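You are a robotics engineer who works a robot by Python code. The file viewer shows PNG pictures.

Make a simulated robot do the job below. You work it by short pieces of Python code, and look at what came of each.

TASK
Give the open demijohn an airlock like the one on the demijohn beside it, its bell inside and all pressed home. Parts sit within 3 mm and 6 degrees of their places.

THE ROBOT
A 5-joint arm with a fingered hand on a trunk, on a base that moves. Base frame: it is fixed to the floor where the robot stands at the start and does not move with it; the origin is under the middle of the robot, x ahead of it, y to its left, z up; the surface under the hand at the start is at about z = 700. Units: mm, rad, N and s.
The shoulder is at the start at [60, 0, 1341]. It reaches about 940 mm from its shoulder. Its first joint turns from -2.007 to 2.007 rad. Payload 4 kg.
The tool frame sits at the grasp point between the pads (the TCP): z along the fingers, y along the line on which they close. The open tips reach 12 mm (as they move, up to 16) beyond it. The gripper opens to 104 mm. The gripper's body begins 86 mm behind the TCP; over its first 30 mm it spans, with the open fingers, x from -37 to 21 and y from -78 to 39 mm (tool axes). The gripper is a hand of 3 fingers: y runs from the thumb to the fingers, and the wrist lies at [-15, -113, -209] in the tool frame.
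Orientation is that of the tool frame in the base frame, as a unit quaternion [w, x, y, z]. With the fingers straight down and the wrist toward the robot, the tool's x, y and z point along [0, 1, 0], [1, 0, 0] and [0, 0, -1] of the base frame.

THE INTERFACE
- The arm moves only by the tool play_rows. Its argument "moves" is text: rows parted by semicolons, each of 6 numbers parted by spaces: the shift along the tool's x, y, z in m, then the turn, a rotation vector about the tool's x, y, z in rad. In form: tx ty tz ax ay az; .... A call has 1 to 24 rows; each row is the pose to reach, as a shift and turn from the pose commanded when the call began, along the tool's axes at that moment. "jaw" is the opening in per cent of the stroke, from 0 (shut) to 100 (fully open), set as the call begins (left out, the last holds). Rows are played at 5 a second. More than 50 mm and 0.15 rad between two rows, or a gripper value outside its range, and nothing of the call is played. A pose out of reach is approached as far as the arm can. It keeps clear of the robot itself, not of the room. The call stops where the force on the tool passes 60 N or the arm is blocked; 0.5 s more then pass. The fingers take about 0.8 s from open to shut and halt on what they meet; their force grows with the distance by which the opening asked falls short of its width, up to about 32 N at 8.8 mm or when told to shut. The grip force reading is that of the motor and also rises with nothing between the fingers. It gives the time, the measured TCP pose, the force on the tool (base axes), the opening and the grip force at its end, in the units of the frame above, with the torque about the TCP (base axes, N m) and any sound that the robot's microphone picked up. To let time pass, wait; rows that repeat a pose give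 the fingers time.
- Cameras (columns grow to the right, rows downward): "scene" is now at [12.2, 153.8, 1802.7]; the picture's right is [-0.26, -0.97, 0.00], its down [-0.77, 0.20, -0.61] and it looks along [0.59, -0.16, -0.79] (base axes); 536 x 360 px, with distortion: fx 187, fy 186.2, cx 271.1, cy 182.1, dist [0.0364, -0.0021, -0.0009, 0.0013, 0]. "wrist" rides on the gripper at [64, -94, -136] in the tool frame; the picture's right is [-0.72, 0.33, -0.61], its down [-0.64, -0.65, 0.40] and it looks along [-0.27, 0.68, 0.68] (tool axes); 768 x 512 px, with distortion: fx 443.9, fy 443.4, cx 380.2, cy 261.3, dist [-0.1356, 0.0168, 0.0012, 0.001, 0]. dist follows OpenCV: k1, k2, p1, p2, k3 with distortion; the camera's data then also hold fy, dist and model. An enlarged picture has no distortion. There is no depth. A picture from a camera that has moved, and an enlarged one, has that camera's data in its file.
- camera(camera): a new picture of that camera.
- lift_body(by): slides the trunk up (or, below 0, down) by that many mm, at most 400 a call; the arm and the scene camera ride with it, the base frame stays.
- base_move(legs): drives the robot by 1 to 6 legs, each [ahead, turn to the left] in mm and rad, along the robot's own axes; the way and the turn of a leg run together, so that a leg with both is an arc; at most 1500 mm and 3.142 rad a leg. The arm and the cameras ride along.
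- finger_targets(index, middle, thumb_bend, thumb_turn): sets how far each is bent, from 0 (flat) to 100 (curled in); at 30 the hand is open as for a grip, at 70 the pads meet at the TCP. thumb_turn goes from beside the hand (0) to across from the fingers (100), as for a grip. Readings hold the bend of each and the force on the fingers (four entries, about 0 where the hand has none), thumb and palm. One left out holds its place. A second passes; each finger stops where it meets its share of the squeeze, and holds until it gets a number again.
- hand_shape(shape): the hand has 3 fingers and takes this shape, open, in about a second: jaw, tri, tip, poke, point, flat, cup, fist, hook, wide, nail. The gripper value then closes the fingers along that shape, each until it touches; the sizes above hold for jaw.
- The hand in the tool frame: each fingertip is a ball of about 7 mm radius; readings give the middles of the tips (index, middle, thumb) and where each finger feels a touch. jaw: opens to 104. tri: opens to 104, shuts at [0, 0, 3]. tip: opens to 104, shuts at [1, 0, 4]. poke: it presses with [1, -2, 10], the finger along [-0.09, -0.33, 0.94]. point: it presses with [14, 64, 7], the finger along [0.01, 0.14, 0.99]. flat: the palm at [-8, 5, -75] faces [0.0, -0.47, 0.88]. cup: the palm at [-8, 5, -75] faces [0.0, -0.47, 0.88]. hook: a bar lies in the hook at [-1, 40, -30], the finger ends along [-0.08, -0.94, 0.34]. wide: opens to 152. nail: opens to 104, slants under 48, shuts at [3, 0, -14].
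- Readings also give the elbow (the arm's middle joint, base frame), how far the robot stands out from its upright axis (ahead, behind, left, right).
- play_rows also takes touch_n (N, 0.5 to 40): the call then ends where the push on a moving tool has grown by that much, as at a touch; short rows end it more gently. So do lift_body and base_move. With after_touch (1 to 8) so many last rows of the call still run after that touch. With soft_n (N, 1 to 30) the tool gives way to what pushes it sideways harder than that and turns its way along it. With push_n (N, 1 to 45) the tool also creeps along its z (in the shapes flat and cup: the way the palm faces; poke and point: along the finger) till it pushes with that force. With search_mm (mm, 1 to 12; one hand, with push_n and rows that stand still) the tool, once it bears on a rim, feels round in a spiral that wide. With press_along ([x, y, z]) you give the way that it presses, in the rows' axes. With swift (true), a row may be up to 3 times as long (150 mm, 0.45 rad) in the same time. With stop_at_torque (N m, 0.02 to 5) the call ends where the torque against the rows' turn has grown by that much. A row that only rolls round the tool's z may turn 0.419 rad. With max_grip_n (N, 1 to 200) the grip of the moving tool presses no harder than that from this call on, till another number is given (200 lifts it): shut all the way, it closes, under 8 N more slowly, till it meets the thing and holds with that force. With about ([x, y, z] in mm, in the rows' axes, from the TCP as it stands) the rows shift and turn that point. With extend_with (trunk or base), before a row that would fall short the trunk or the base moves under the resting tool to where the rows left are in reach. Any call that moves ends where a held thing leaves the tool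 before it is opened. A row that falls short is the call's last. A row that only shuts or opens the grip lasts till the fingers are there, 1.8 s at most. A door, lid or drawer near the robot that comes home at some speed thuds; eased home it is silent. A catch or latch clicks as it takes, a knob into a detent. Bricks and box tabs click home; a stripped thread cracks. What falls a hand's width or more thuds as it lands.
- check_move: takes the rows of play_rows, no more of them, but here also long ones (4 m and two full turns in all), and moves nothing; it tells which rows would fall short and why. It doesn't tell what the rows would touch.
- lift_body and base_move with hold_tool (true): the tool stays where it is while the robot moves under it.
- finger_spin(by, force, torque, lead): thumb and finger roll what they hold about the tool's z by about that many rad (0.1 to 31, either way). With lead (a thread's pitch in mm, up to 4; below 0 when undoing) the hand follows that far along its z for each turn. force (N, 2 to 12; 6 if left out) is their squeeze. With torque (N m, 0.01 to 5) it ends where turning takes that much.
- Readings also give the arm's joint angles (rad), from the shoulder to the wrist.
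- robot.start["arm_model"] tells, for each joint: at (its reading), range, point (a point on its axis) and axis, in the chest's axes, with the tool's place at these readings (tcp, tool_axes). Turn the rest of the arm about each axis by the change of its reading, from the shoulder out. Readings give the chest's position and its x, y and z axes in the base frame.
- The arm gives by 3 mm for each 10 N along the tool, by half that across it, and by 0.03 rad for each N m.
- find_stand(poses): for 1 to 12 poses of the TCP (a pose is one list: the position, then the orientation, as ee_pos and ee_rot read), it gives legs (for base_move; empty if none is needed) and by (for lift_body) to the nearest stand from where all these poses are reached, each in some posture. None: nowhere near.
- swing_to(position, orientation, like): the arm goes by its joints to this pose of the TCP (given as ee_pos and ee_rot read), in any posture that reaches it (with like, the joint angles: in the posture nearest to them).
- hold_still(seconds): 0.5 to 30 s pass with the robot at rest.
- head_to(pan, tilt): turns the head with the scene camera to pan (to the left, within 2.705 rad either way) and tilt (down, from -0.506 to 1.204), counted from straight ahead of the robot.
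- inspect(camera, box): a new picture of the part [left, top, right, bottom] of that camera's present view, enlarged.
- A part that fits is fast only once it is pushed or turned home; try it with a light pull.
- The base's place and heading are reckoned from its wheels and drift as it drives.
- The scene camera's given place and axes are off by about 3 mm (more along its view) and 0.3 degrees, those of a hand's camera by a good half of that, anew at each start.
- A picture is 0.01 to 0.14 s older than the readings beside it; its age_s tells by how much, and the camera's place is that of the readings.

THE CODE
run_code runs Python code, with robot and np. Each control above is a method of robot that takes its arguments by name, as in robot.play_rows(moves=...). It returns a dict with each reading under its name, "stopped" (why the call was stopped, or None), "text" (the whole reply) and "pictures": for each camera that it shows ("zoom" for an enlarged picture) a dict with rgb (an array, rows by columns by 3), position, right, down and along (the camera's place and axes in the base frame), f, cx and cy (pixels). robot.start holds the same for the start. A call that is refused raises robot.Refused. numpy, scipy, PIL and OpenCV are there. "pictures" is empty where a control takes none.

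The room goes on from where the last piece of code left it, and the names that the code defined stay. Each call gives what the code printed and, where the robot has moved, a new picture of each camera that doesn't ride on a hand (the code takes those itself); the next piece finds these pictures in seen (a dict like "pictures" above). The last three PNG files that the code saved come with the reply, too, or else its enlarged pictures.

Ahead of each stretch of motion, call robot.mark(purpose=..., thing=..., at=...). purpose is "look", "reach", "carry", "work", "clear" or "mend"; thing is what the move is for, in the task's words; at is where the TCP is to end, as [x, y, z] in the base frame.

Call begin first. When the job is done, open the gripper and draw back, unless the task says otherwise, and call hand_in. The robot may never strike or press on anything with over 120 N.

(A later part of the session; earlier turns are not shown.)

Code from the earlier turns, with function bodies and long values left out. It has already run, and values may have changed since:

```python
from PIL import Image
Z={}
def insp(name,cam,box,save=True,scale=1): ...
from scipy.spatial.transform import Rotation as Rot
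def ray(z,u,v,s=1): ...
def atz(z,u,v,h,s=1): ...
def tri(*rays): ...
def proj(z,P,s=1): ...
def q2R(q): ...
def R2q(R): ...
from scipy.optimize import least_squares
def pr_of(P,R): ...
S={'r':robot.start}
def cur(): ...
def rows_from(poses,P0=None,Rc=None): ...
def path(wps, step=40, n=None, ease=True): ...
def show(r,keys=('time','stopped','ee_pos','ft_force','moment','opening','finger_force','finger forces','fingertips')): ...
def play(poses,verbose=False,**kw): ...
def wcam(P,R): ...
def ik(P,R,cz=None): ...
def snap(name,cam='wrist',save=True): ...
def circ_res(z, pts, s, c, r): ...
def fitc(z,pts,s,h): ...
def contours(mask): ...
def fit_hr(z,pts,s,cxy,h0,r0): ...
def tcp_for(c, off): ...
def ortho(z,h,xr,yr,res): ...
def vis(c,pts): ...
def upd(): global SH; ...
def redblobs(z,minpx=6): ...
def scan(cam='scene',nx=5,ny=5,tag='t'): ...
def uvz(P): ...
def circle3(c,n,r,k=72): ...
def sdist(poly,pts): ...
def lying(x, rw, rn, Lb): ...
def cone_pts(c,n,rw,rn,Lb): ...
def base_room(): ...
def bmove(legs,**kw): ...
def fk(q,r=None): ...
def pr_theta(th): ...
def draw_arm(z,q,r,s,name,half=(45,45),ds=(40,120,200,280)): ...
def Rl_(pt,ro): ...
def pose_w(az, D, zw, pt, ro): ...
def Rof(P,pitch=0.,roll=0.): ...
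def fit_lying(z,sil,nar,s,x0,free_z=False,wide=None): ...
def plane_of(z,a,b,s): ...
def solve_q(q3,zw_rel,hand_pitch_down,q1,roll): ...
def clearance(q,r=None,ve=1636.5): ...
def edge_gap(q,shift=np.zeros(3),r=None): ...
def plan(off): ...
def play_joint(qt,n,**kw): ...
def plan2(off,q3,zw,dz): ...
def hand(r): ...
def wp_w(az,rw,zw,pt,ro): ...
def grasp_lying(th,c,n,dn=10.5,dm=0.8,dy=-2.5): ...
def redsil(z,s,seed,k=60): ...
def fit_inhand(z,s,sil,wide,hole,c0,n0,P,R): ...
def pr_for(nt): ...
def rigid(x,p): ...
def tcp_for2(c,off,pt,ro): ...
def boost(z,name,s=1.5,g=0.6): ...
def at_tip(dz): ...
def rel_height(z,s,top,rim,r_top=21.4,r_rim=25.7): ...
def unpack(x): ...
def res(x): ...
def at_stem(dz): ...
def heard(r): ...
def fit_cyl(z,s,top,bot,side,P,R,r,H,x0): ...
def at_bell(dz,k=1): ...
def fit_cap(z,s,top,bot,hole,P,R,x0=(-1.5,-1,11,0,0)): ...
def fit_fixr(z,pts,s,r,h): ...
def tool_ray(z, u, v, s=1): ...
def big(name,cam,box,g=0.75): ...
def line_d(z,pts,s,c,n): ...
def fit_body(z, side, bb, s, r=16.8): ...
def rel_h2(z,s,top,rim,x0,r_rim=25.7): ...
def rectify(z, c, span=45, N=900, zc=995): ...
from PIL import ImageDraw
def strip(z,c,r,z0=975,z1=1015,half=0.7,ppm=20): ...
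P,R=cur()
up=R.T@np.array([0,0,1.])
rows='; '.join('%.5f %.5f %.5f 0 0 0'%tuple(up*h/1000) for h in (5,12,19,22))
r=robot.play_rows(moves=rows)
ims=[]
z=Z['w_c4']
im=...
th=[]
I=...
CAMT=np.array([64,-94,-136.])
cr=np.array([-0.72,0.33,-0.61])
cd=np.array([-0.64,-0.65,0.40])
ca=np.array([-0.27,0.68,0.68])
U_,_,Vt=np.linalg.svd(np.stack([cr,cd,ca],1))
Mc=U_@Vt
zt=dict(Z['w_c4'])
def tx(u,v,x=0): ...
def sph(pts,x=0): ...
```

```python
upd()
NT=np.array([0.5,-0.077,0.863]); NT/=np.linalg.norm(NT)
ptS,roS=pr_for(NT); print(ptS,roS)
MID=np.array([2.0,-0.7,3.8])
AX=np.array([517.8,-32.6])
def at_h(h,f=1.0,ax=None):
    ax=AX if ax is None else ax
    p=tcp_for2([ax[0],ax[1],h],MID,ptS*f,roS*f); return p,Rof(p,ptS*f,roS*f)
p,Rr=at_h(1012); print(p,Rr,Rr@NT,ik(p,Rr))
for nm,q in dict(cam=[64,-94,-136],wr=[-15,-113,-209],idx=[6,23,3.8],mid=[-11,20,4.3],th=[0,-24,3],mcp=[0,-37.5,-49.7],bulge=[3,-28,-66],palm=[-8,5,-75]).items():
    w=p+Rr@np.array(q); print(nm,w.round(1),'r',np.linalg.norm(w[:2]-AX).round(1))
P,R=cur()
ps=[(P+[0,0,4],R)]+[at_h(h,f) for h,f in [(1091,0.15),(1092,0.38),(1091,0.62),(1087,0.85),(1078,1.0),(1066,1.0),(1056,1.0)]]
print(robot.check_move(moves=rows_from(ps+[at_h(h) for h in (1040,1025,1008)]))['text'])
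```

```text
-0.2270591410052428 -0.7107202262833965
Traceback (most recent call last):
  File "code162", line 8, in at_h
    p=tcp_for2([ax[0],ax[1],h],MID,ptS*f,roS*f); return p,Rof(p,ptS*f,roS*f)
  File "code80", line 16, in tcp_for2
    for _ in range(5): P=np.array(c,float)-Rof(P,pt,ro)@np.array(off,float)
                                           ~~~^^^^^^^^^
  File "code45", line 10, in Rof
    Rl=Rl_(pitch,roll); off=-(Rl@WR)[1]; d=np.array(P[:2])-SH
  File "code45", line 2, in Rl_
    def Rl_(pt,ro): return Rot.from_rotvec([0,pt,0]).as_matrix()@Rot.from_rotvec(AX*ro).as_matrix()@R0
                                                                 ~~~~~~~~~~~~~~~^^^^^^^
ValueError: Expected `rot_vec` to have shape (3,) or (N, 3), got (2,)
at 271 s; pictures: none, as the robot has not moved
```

```python
AX=np.array([0.6018,0,-0.7986]);AX/=np.linalg.norm(AX)
AXY=np.array([517.8,-32.6])
print(pr_of(*cur()))
ptS,roS=pr_for(NT); print(ptS,roS)
def at_h(h,f=1.0,ax=None):
    ax=AXY if ax is None else ax
    p=tcp_for2([ax[0],ax[1],h],MID,ptS*f,roS*f); return p,Rof(p,ptS*f,roS*f)
p,Rr=at_h(1012); print(p,Rr,Rr@NT,ik(p,Rr))
for nm,q in dict(cam=[64,-94,-136],wr=[-15,-113,-209],idx=[6,23,3.8],mid=[-11,20,4.3],th=[0,-24,3],mcp=[0,-37.5,-49.7],bulge=[3,-28,-66],palm=[-8,5,-75]).items():
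    w=p+Rr@np.array(q); print(nm,w.round(1),'r',np.linalg.norm(w[:2]-AXY).round(1))
P,R=cur()
ps=[(P+[0,0,4],R)]+[at_h(h,f) for h,f in [(1091,0.13),(1092,0.31),(1092,0.49),(1091,0.67),(1088,0.85),(1079,1.0),(1066,1.0),(1056,1.0)]]
for q,_ in ps: print(q.round(1),end=' ')
print(robot.check_move(moves=rows_from(ps+[at_h(h) for h in (1040,1025,1008)]))['text'])
```

```text
(array([-0.001,  0.001]), array([ 0.   ,  0.004, -0.002]))
-0.2270591410052428 -0.7107202262833965
[ 518.027  -32.262 1016.332] [[-0.41   0.857  0.314]
 [ 0.763  0.51  -0.397]
 [-0.5    0.077 -0.863]] [-0.  0. -1.] (array([ 0.793,  2.389, -0.913]), np.float64(324.76450413588344))
cam [ 368.6   22.6 1094.4] r 159.1
wr [ 361.8  -18.4 1195.4] r 156.6
idx [ 536.5  -17.5 1011.8] r 24.0
mid [ 541.   -32.2 1019.7] r 23.2
th [ 498.4  -45.7 1011.9] r 23.4
mcp [ 470.3  -31.7 1056.3] r 47.5
bulge [ 472.1  -18.1 1069.6] r 47.9
palm [ 502.1   -6.1 1085.4] r 30.9
[ 514.6  -29.9 1091.9] [ 518.4  -34.4 1094.9] [ 518.4  -34.  1096.1] [ 518.4  -33.5 1096.2] [ 518.3  -33.1 1095.3] [ 518.2  -32.6 1092.3] [ 518.   -32.3 1083.3] [ 518.   -32.3 1070.3] [ 518.   -32.3 1060.3] every row is in reach
fingertips at the last pose, as now bent (base frame): [[525.0, -24.0, 1005.0], [533.0, -37.0, 1014.0], [509.0, -39.0, 1008.0]]
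at 271 s; pictures: scene
```

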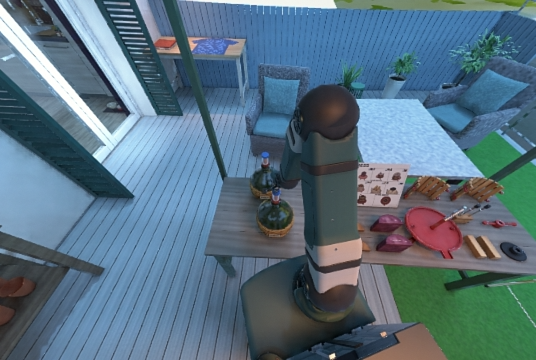

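```python
robot.mark(purpose='mend',thing='bung of the airlock (press it home by its shoulder)',at=at_h(1010)[0].round(1).tolist())
r=play(ps,jaw=62); hand(r); print(heard(r)); upd()
P,R=cur(); print(P+R@MID,R@NT)
snap('w_f0','wrist',True)
big('w_f0z','wrist',[200,230,470,410])
zs=snap('s_f0','scene',False); u,v=proj(zs,[[517.8,-32.6,1060]])[0]
insp('s_f0z','scene',[int(u-36),int(v-24),int(u+36),int(v+24)],True,2)
```

```text
time=273.4; stopped=None; ee_pos=[517.6, -32.6, 1059.8]; ft_force=[0.1, 0.7, 0.1]; moment=[0.01, -0.03, -0.01]; opening=61.6; finger_force=0.1; finger forces=[0.0, 0.1, 0.0, 0.0, 0.1, 0.0]; fingertips=[[5.9, 38.8, 4.6], [-11.3, 39.5, 4.4], [0.0, -39.4, 3.0]]
  tool z [ 0.31  -0.396 -0.864] y [0.856 0.512 0.072] chest z 1340.1
{'time': 273.4, 'bend': [46.0, 45.0, 47.0, 99.0], 'finger forces': [0.0, 0.1, 0.0, 0.0, 0.1, 0.0], 'fingertips': [[5.9, 38.8, 4.6], [-11.3, 39.5, 4.4], [0.0, -39.4, 3.0]], 'touch': None, 'finger_force': 0.1, 'opening': 61.6}
[]
[ 517.353  -32.942 1055.47 ] [-0.005 -0.001 -1.   ]
w_f0z (512, 768, 3) {'position': array([ 369.8,   20.4, 1138.9]), 'right': array([ 0.388, -0.137,  0.911]), 'down': array([-0.17 , -0.983, -0.075]), 'along': array([ 0.906, -0.126, -0.405]), 'f': np.float64(1215.0), 'cx': np.float64(515.4), 'cy': np.float64(88.1), 'age_s': np.float64(0.047)}
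s_f0z (357, 536, 3) {'position': array([  16. ,  133.3, 1803.7]), 'right': array([-0.263, -0.965,  0.   ]), 'down': array([-0.757,  0.206, -0.62 ]), 'along': array([ 0.598, -0.163, -0.784]), 'f': np.float64(1387.1), 'cx': np.float64(231.8), 'cy': np.float64(112.5), 'age_s': np.float64(0.036)}
at 273 s; pictures: scene, w_f0.png, w_f0z.png, s_f0z.png
```

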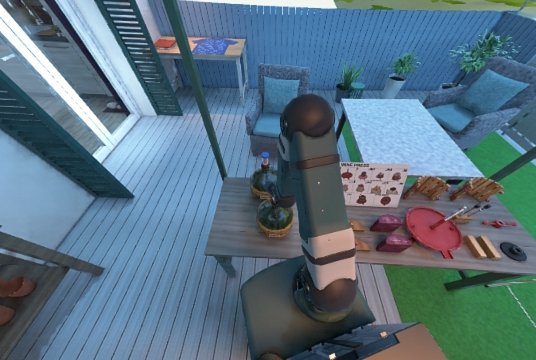

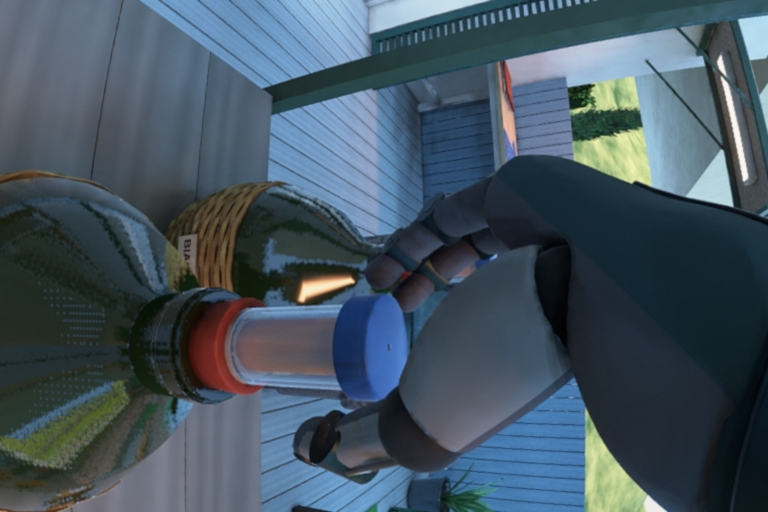

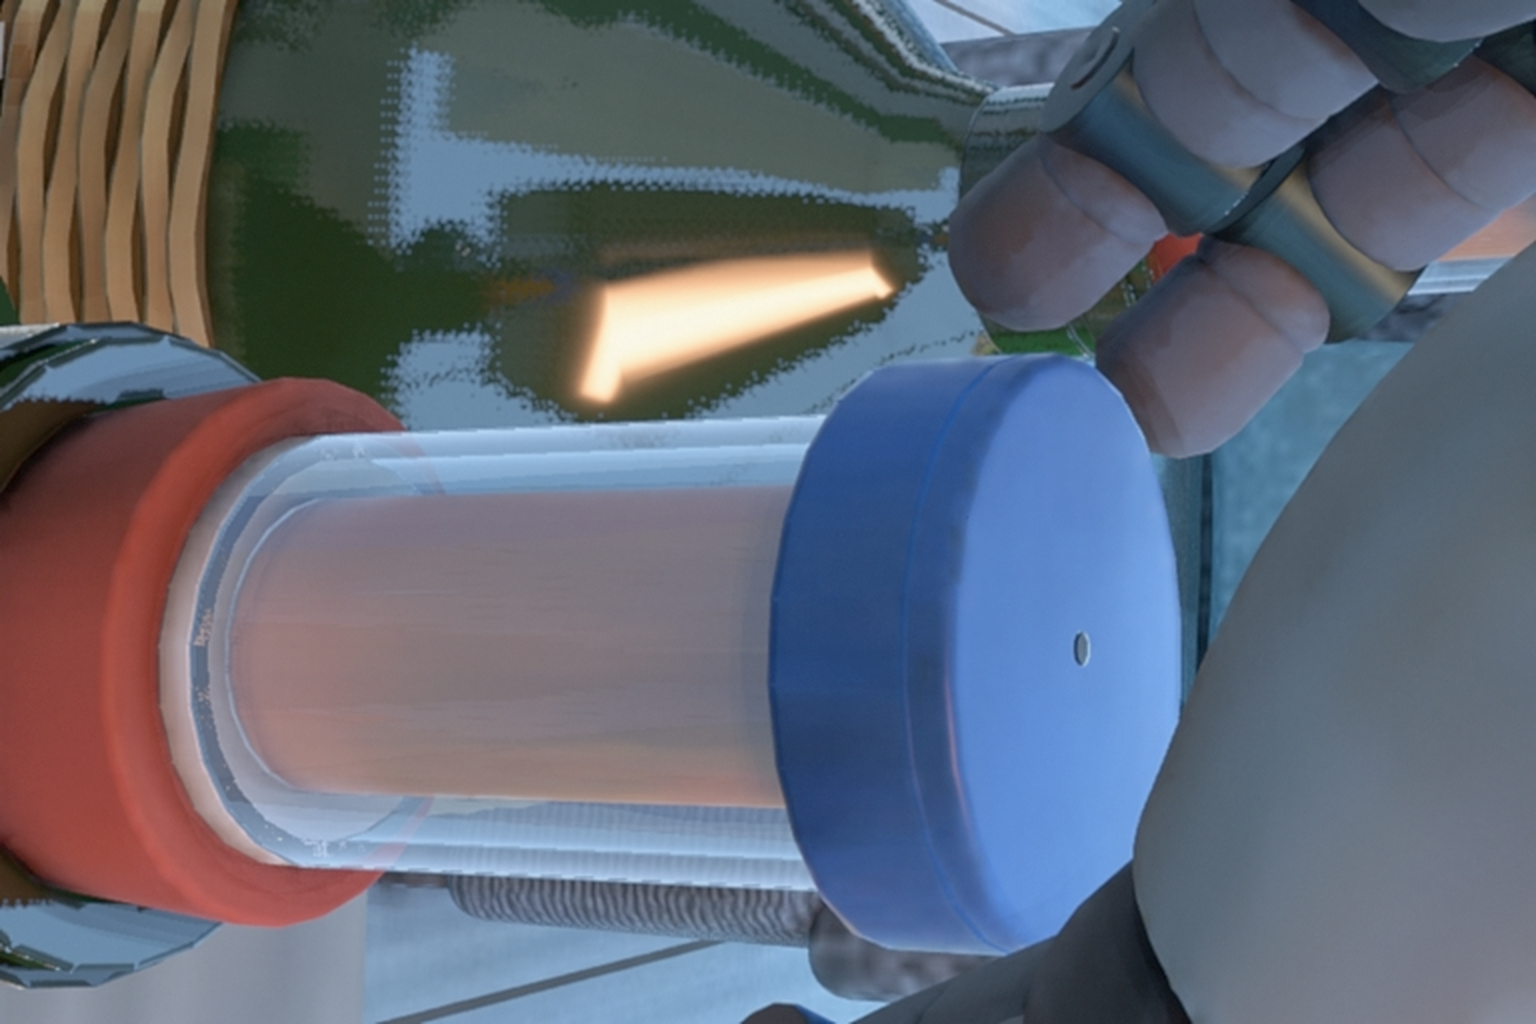

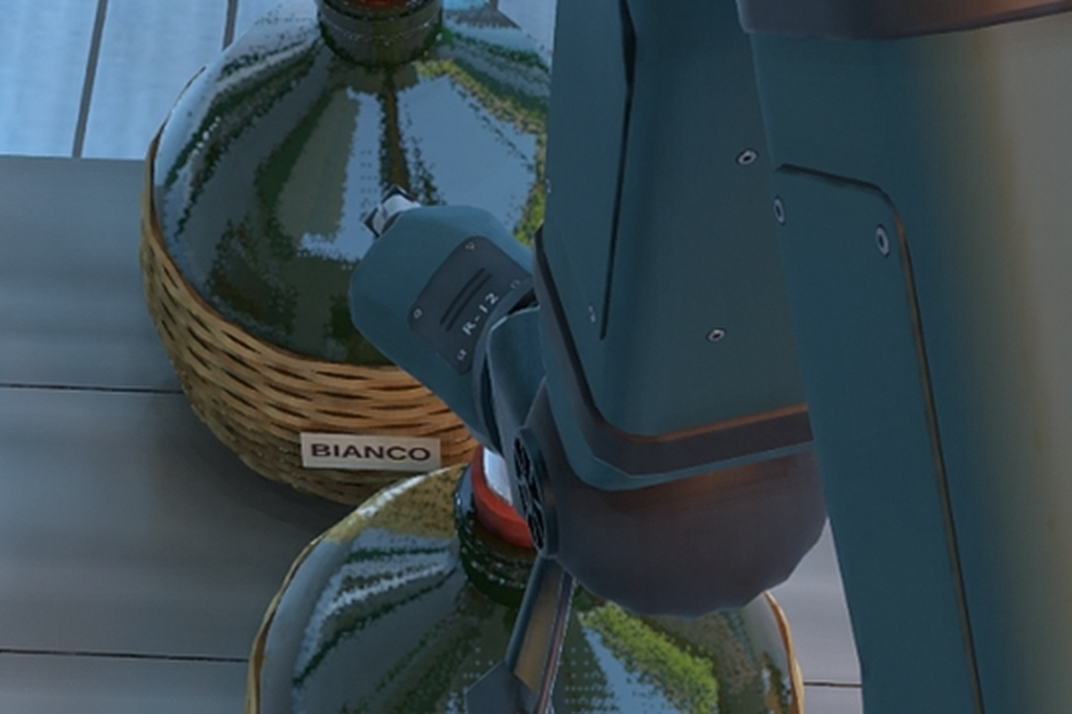

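```python
P,R=cur(); z=Z['w_f0z']
topF=[(1058,354),(1095,370),(1128,408),(1153,465),(1170,540),(1180,625),(1180,705)]
botF=[(872,373),(838,400),(808,447),(786,516),(773,597),(769,684),(776,765),(793,838),(820,895),(852,932),(888,949)]
b,n=fit_cap(z,2,topF,botF,np.array([1082,649]),P,R,(2,-1,3,0.58,-0.09)); cbw=P+R@b; print('tool',b,n,'base',cbw,R@n)
sideF=[(330,435),(500,428),(700,420),(825,414),(330,869),(500,877),(700,886),(812,890)]
bbF=[(262,447),(222,483),(190,530),(167,590),(159,655),(163,725),(183,790),(215,838),(258,864)]
print('body',fit_body(z,sideF,bbF,2))
big('w_f0n','wrist',[115,275,295,415])
```

```text
rms 2.3841747707794134
tool [-0.467 -0.194  1.238] [ 0.486 -0.072  0.871] base [ 518.012  -33.546 1058.95 ] [ 0.007 -0.013 -1.   ]
body (array([ 516.572,  -32.97 , 1005.592]), np.float64(0.09128579817002733))
w_f0n (512, 768, 3) {'position': array([ 369.8,   20.4, 1138.9]), 'right': array([ 0.388, -0.137,  0.911]), 'down': array([-0.17 , -0.983, -0.075]), 'along': array([ 0.906, -0.126, -0.405]), 'f': np.float64(1501.2), 'cx': np.float64(1011.6), 'cy': np.float64(-46.7), 'age_s': np.float64(0.047)}
at 273 s; pictures: w_f0n.png
```

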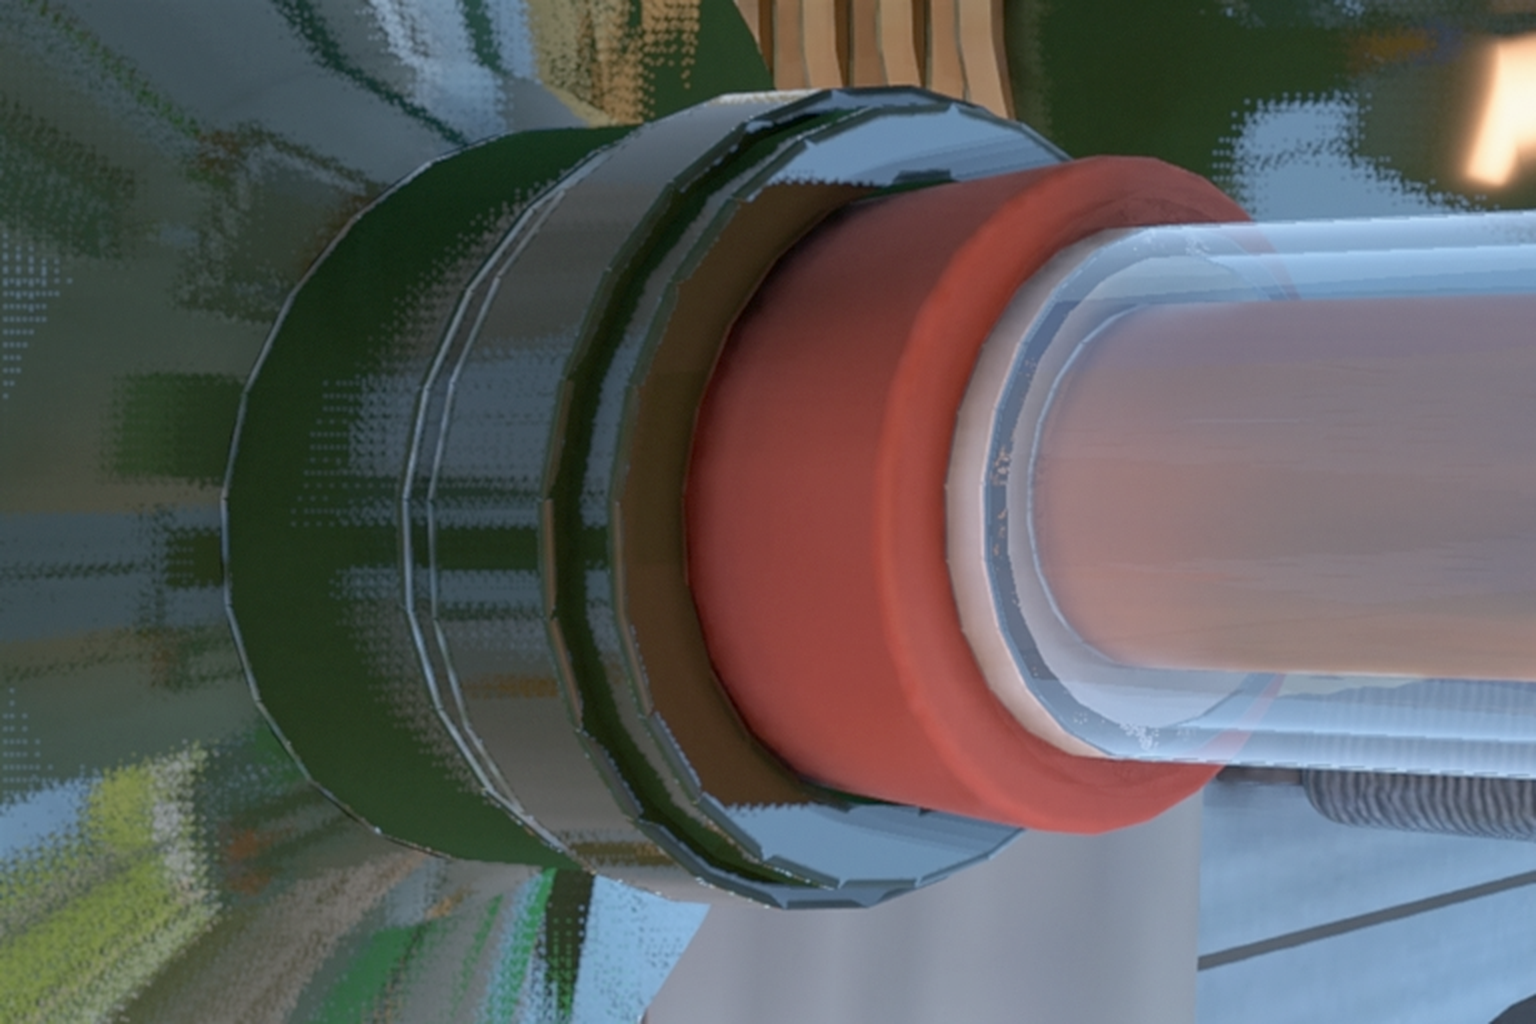

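```python
z=Z['w_f0n']
nF=[(810,138),(735,200),(672,280),(630,385),(610,500),(614,620),(640,715),(695,800),(760,860)]
tF=[(1070,165),(1005,205),(945,275),(898,375),(876,480),(876,590),(900,695),(950,780),(1010,822),(1130,156),(1090,834)]
x,e=rel_h2(z,2,tF,nF,[517,-33,987,16,21.4]); print('mine',x,e)
ims=[]
for nme,c in [('w_f0n',x[:2]),('w_c6r',(780.2,-44.1))]:
    I=Image.fromarray(strip(Z[nme],c,21.5,962,1012,0.9)); d=ImageDraw.Draw(I); d.text((5,5),nme,fill=(255,255,0))
    for h in range(965,1012,5): d.line([(0,(1012-h)*20),(8,(1012-h)*20)],fill=(255,255,0)); d.text((10,(1012-h)*20-5),str(h),fill=(255,255,0))
    ims.append(np.array(I))
    o=np.array(Z[nme]['position']); print(nme,'tan el',(o[2]-987)/(np.linalg.norm(o[:2]-c)-25.7))
Image.fromarray(np.hstack(ims)).save('strips.png')
```

```text
mine [518.19  -33.71  986.088  16.992  21.741] 0.1407309841622556
w_f0n tan el 1.1486011258422228
w_c6r tan el 0.7296217409480708
at 273 s; pictures: strips.png
```

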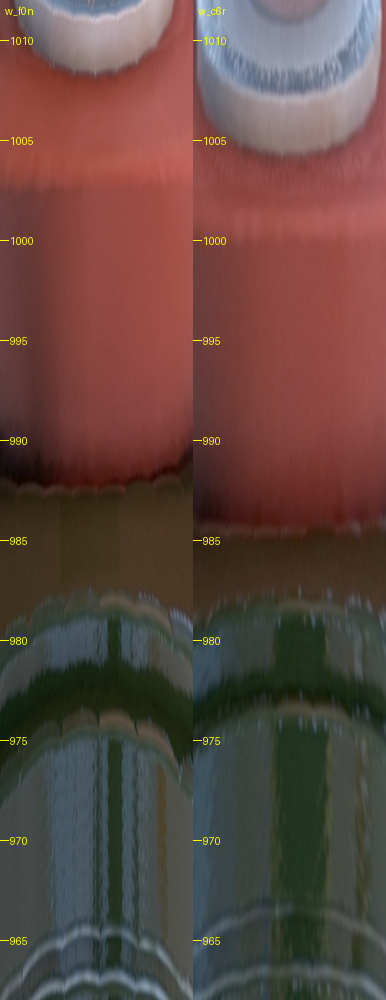

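```python
P,R=cur(); z=Z['w_f0z']
Rc=np.stack([z['right'],z['down'],z['along']],1)@Mc.T
Pc=np.array(z['position'])-R@CAMT; print('camera-implied TCP',Pc,'read',P, Rot.from_matrix(Rc.T@R).as_rotvec())
axis=np.array([517.3,-33.3]); midc=Pc+R@MID; dxy=axis-midc[:2]; dz=1015.5-midc[2]; print(dxy,dz)
ps=[(P+np.r_[dxy*min(1,(i+1)/2),dz*f],R) for i,f in enumerate((0.12,0.3,0.5,0.7,0.88,1.0))]
r=play(ps,touch_n=2.5,jaw=55); hand(r); print(heard(r))
big('w_f1z','wrist',[200,240,470,420])
```

```text
camera-implied TCP [ 518.95   -34.105 1060.087] read [ 517.6  -32.6 1059.8] [ 0.001  0.    -0.001]
[-1.403  1.147] -40.25683523203679
time=275.5; stopped=None; ee_pos=[515.5, -32.0, 1019.0]; ft_force=[0.8, 0.4, 0.2]; moment=[0.01, 0.01, 0.01]; opening=57.1; finger_force=0.0; finger forces=[0.0, 0.1, 0.0, 0.0, 0.0, 0.0]; fingertips=[[5.7, 34.5, 4.1], [-11.0, 37.0, 3.8], [0.0, -35.6, 3.1]]
  tool z [ 0.308 -0.397 -0.865] y [0.855 0.514 0.069] chest z 1340.1
{'time': 275.5, 'bend': [49.0, 48.0, 48.0, 100.0], 'finger forces': [0.0, 0.1, 0.0, 0.0, 0.0, 0.0], 'fingertips': [[5.7, 34.5, 4.1], [-11.0, 37.0, 3.8], [0.0, -35.6, 3.1]], 'touch': None, 'finger_force': 0.0, 'opening': 57.1}
[]
w_f1z (512, 768, 3) {'position': array([ 366.3,   22.3, 1097.1]), 'right': array([ 0.387, -0.14 ,  0.911]), 'down': array([-0.17 , -0.982, -0.079]), 'along': array([ 0.906, -0.124, -0.404]), 'f': np.float64(1211.8), 'cx': np.float64(515.5), 'cy': np.float64(59.8), 'age_s': np.float64(0.041)}
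at 275 s; pictures: scene, w_f1z.png
```

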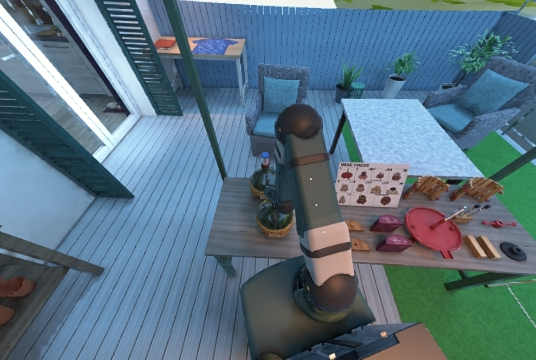

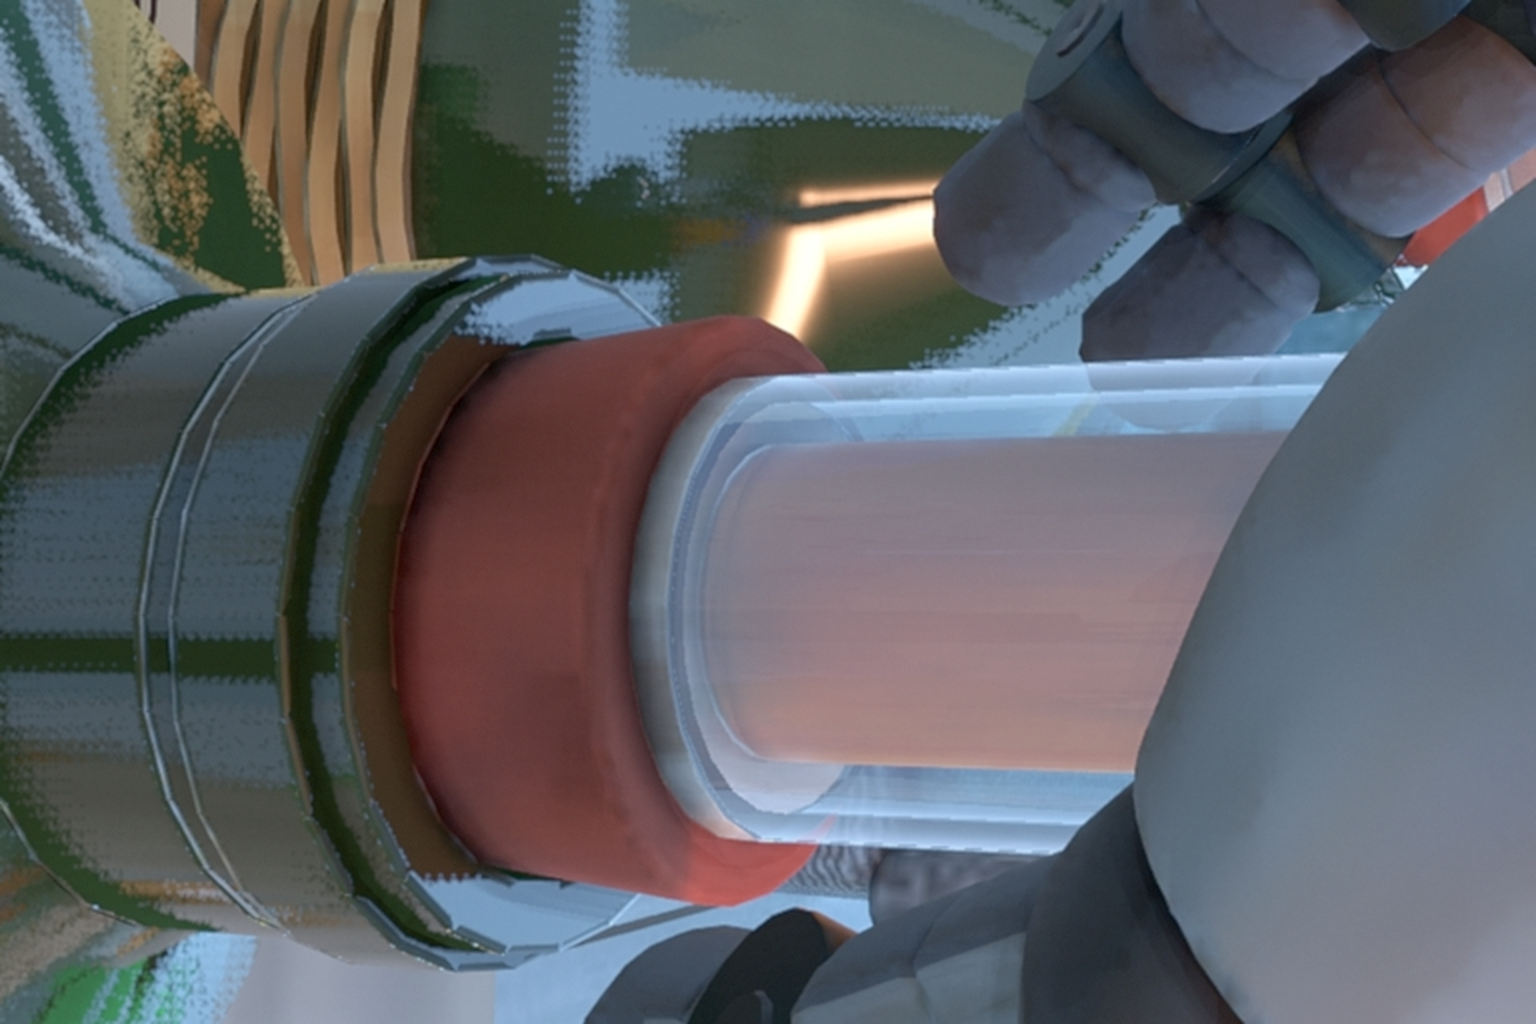

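```python
P,R=cur(); z=Z['w_f1z']
sideG=[(770,377),(950,369),(1150,361),(1330,354),(770,841),(900,846),(1050,853)]
bbG=[(722,385),(686,418),(656,470),(637,535),(629,600),(633,670),(650,740),(680,800),(722,836)]
xb,e=fit_body(z,sideG,bbG,2); print('body',xb,e)
nG=[(505,277),(440,330),(385,425),(352,520),(341,620),(347,720),(372,805),(410,880),(455,925)]
tG=[(725,316),(760,318),(715,906),(752,902)]
so=least_squares(lambda x:circ_res(z,nG,2,np.array(x),25.7),[517,-33,987]); print('neck',so.x,np.std(so.fun))
Pc=np.array(z['position'])-R@CAMT; print('camera-implied TCP',Pc,'read',P)
sh=R.T@(xb-Pc); print('body foot in tool',sh)
for nm,q in dict(idx=[6,23,3.8],mid=[-11,20,4.3],th=[0,-24,3]).items():
    w=Pc+R@np.array(q)-xb; print(nm,w.round(1),'r',np.linalg.norm(w[:2]).round(1))
print('MID offset',Pc+R@MID-xb)
```

```text
body [ 516.361  -32.722 1002.315] 0.09733770742737727
neck [516.582 -32.559 984.822] 0.16345307985268304
camera-implied TCP [ 515.295  -31.991 1017.847] read [ 515.5  -32.  1019. ]
body foot in tool [ 6.729 -0.536 14.048]
idx [17.3 15.6 10.8] r 23.3
mid [21.9  0.9 18.7] r 22.0
th [-20.7 -12.8  11.3] r 24.3
MID offset [-1.327  0.385 11.203]
at 275 s; pictures: none, as the robot has not moved
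```

```python
P,R=cur()
r=play([(P+[1.0,-0.3,-1.0],R)],jaw=0,max_grip_n=2); hand(r); print(heard(r))
big('w_f2z','wrist',[200,240,470,420])
```

```text
time=276.2; stopped=None; ee_pos=[515.4, -31.4, 1018.0]; ft_force=[-0.4, 0.2, 0.4]; moment=[0.04, 0.01, 0.04]; opening=42.5; finger_force=0.1; finger forces=[0.0, 0.0, 0.0, 0.1, 0.1, 0.0]; fingertips=[[6.3, 27.3, 3.9], [-10.9, 27.4, 4.6], [-0.1, -29.0, 2.4]]
  tool z [ 0.308 -0.397 -0.865] y [0.856 0.512 0.07 ] chest z 1340.1
{'time': 276.2, 'bend': [55.0, 55.0, 53.0, 100.0], 'finger forces': [0.0, 0.0, 0.0, 0.1, 0.1, 0.0], 'fingertips': [[6.3, 27.3, 3.9], [-10.9, 27.4, 4.6], [-0.1, -29.0, 2.4]], 'touch': None, 'finger_force': 0.1, 'opening': 42.5}
[]
w_f2z (512, 768, 3) {'position': array([ 367. ,   23. , 1097.3]), 'right': array([ 0.388, -0.138,  0.911]), 'down': array([-0.17 , -0.982, -0.077]), 'along': array([ 0.906, -0.125, -0.405]), 'f': np.float64(1211.8), 'cx': np.float64(515.5), 'cy': np.float64(59.8), 'age_s': np.float64(0.044)}
at 277 s; pictures: scene, w_f2z.png
```

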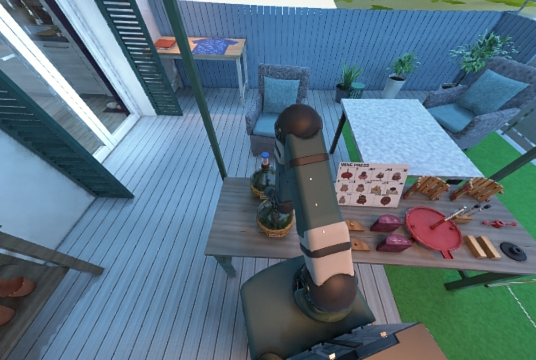

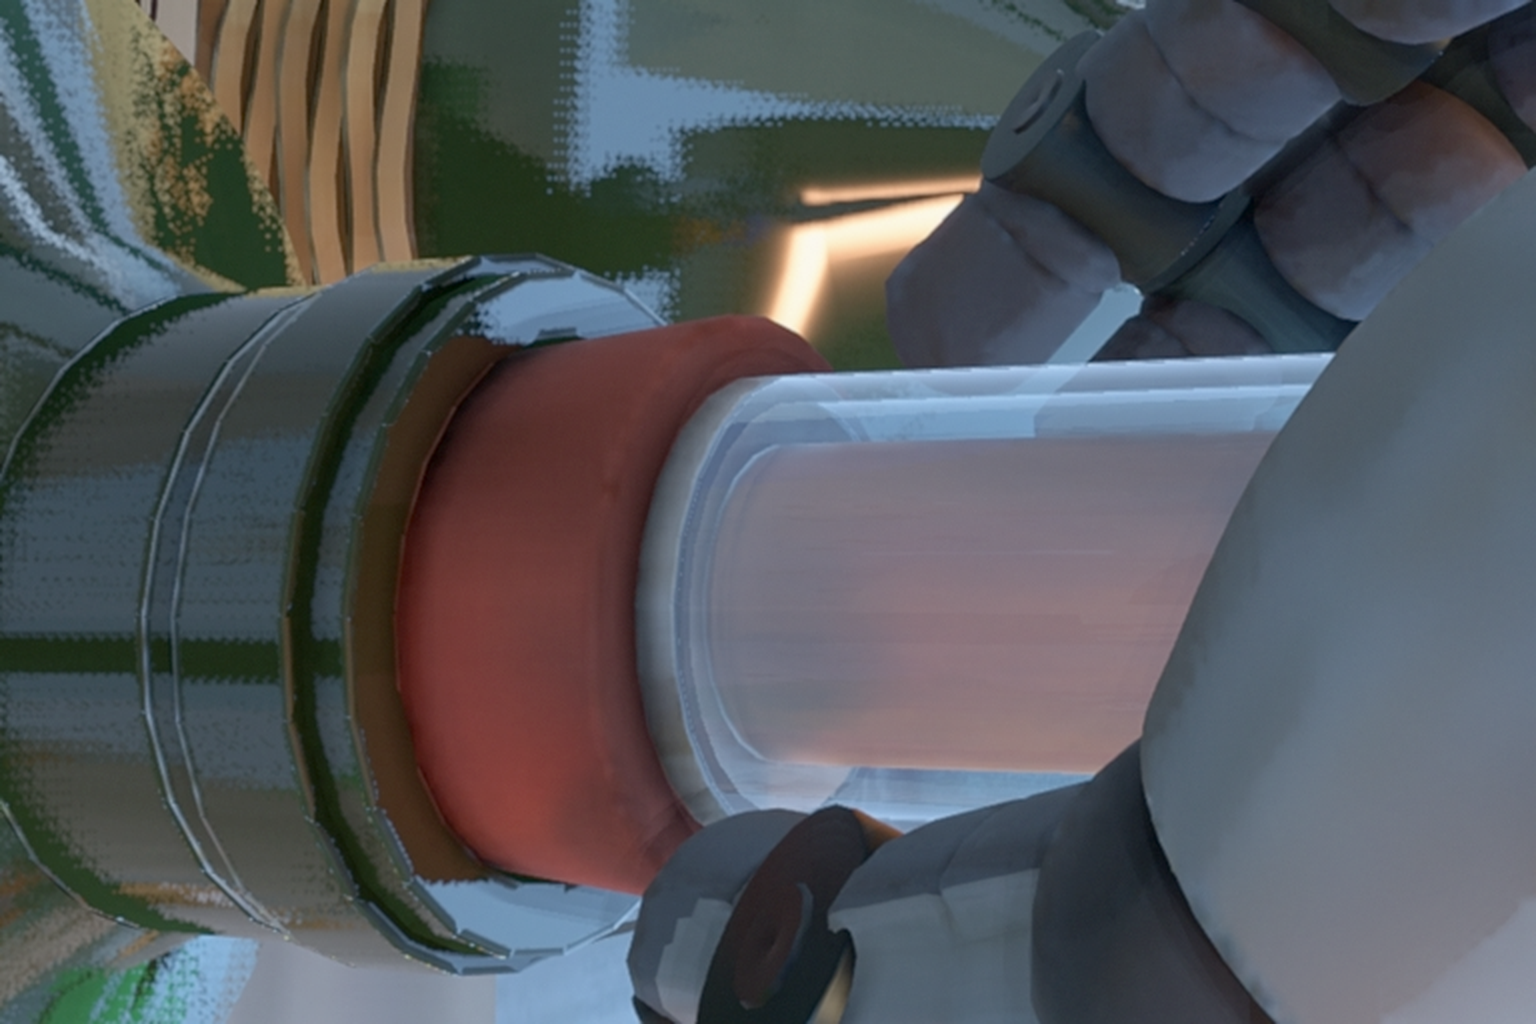

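```python
r=robot.play_rows(moves='0 0 0 0 0 0',jaw=0); S['r']=r; show(r); hand(r); print(heard(r))
big('w_f3z','wrist',[200,240,470,420])
```

```text
time=277.3; stopped=None; ee_pos=[515.3, -31.4, 1018.1]; ft_force=[0.0, -0.1, 0.1]; moment=[-0.01, -0.02, 0.0]; opening=28.7; finger_force=2.2; finger forces=[0.8, 0.9, 0.0, 0.0, 1.5, 0.0]; fingertips=[[5.3, 20.8, 4.1], [-11.2, 19.7, 4.1], [-0.6, -24.1, 2.7]]
  tool z [ 0.308 -0.397 -0.865] y [0.856 0.512 0.07 ] chest z 1340.1
{'time': 277.3, 'bend': [59.0, 60.0, 58.0, 100.0], 'finger forces': [0.8, 0.9, 0.0, 0.0, 1.5, 0.0], 'fingertips': [[5.3, 20.8, 4.1], [-11.2, 19.7, 4.1], [-0.6, -24.1, 2.7]], 'touch': [[5.5, 14.7, 3.6], [-8.2, 14.0, 2.5], [1.5, -18.5, 2.9]], 'finger_force': 2.2, 'opening': 28.7}
[]
w_f3z (512, 768, 3) {'position': array([ 366.9,   22.9, 1097.5]), 'right': array([ 0.388, -0.138,  0.911]), 'down': array([-0.17 , -0.982, -0.077]), 'along': array([ 0.906, -0.125, -0.405]), 'f': np.float64(1211.8), 'cx': np.float64(515.5), 'cy': np.float64(59.8), 'age_s': np.float64(0.047)}
at 277 s; pictures: scene, w_f3z.png
```

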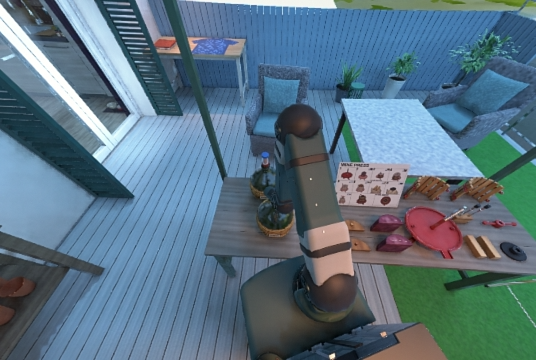

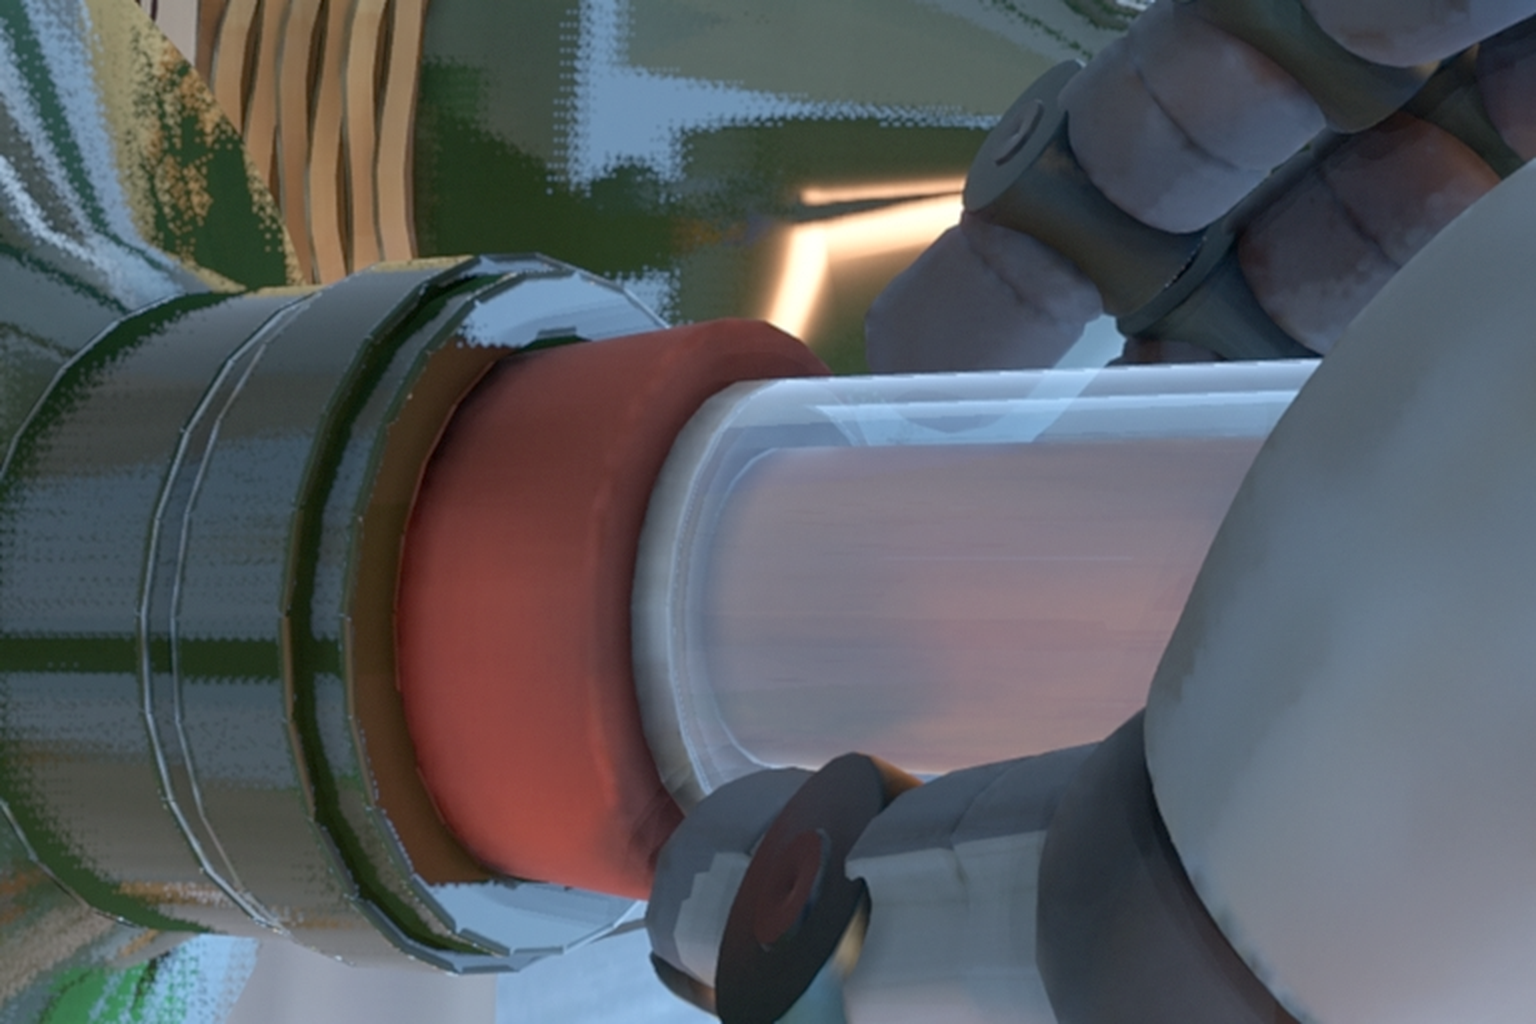

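```python
P,R=cur(); dn=R.T@np.array([0,0,-1.])
robot.mark(purpose='work',thing='bung of the airlock',at=[float(P[0]),float(P[1]),float(P[2]-5)])
r=robot.play_rows(moves='; '.join(['0 0 0 0 0 0']*10),push_n=20,press_along=[float(v) for v in dn]); S['r']=r
print(r['text'])
big('w_f4z','wrist',[200,240,470,420])
```

```text
time: 279.4
ee_pos: [517.1, -30.4, 1009.7]
ee_rot: [0.245, 0.486, 0.834, -0.094]
ft_force: [0.9, 1.2, 18.3]
mean force: [0.11, 1.07, 14.2]
moment: [0.11, -0.09, 0.0]
opening: 30.8
finger_force: 2.3
shape: jaw
bend: [61.0, 61.0, 57.0, 100.0]
finger forces: [12.5, 1.7, 0.0, 0.0, 6.8, 0.1]
fingertips: [[6.1, 20.1, 3.6], [-11.1, 19.9, 4.2], [-2.1, -24.0, 2.9]]
touch: [[7.3, 18.5, 7.4], [-9.5, 13.5, 2.3], [1.3, -20.9, 6.6]]
joint angles: [0.044, 0.82, 0.0, 2.374, 0.0, -0.929, -0.709]
elbow: [341.8, -16.0, 1542.7]
joints allow a turn about the tool's z of: [0.0, 0.0]
trunk travel left (down, up): [-854.0, 136.0]
robot x, y, heading: [9.0, -18.7, 0.032]
stands out: [558.0, 286.0, 326.0, 326.0]
chest position: [6.8, -17.0, 1339.6]
chest axes: [[0.9995, 0.0326, 0.0012], [-0.0326, 0.9995, -0.0003], [-0.0012, 0.0002, 1.0]]
head pan, tilt: [-0.298, 0.902]
heard: snap
stops so far: 1
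w_f4z (512, 768, 3) {'position': array([ 368.3,   22.3, 1086.5]), 'right': array([ 0.378, -0.141,  0.915]), 'down': array([-0.169, -0.982, -0.081]), 'along': array([ 0.91 , -0.124, -0.396]), 'f': np.float64(1211.8), 'cx': np.float64(515.5), 'cy': np.float64(59.8), 'age_s': np.float64(0.037)}
at 279 s; pictures: scene, w_f4z.png
```

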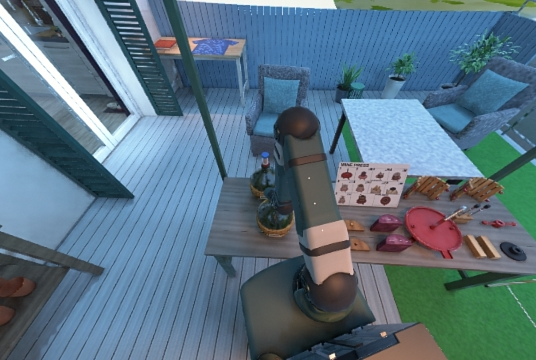

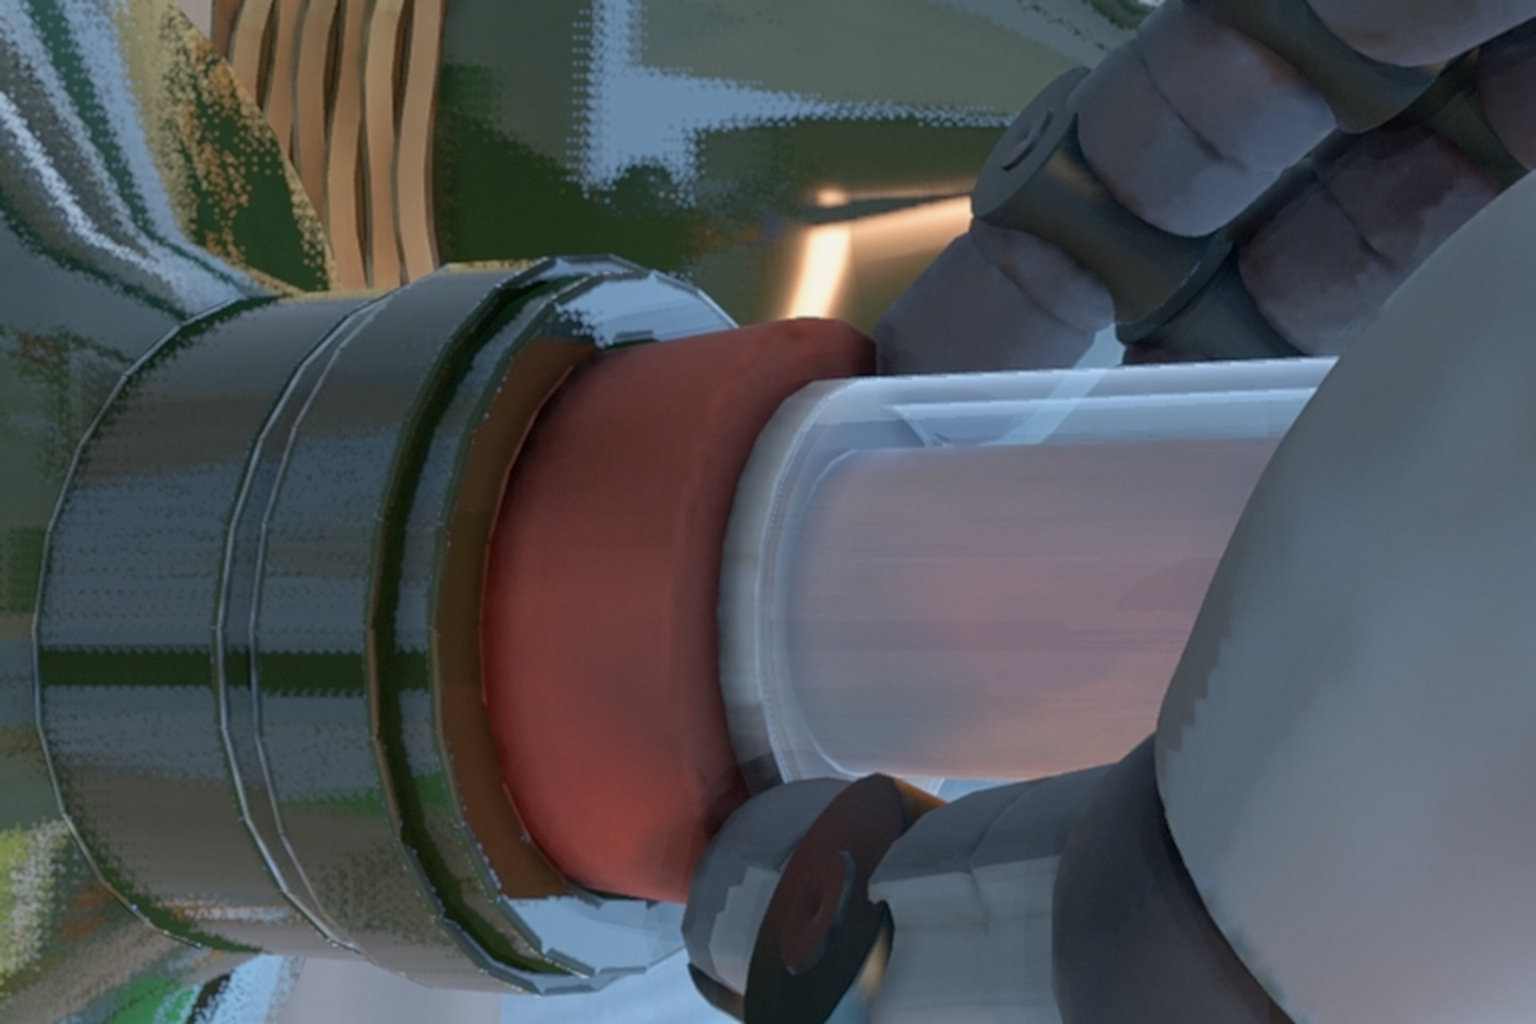

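```python
P,R=cur(); up=R.T@np.array([0,0,1.])
robot.mark(purpose='work',thing='airlock (light test pull)',at=[float(P[0]),float(P[1]),float(P[2]+3.5)])
rows='; '.join('%.5f %.5f %.5f 0 0 0'%tuple(up*h/1000) for h in (2,4,5.5,6.6,7.6,8.5,9.2,9.2,9.2,9.2))
r=robot.play_rows(moves=rows); S['r']=r; print(r['text'])
big('w_f5z','wrist',[200,240,470,420])
```

```text
time: 281.5
ee_pos: [516.2, -33.3, 1013.0]
ee_rot: [0.242, 0.485, 0.835, -0.097]
ft_force: [2.1, 1.3, 1.2]
mean force: [1.33, 1.42, 0.5]
moment: [0.03, 0.03, 0.05]
opening: 28.2
finger_force: 2.7
shape: jaw
bend: [60.0, 60.0, 59.0, 100.0]
finger forces: [2.9, 1.6, 0.1, 0.0, 1.9, 0.0]
fingertips: [[6.5, 21.2, 3.6], [-10.6, 19.8, 4.9], [-0.9, -22.2, 2.3]]
touch: [[7.3, 17.4, 5.8], [-10.2, 14.3, 2.5], [1.0, -17.7, 3.4]]
joint angles: [0.045, 0.806, 0.0, 2.381, 0.0, -0.913, -0.712]
elbow: [341.1, -16.4, 1546.7]
joints allow a turn about the tool's z of: [0.0, 0.0]
trunk travel left (down, up): [-854.0, 136.0]
robot x, y, heading: [9.1, -18.7, 0.032]
stands out: [557.0, 286.0, 326.0, 326.0]
chest position: [8.2, -16.7, 1340.0]
chest axes: [[0.9995, 0.0327, -0.0002], [-0.0327, 0.9995, -0.0002], [0.0002, 0.0002, 1.0]]
head pan, tilt: [-0.298, 0.902]
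stops so far: 1
w_f5z (512, 768, 3) {'position': array([ 369. ,   21.8, 1091.7]), 'right': array([ 0.386, -0.139,  0.912]), 'down': array([-0.17 , -0.982, -0.078]), 'along': array([ 0.907, -0.125, -0.403]), 'f': np.float64(1211.8), 'cx': np.float64(515.5), 'cy': np.float64(59.8), 'age_s': np.float64(0.024)}
at 282 s; pictures: scene, w_f5z.png
```

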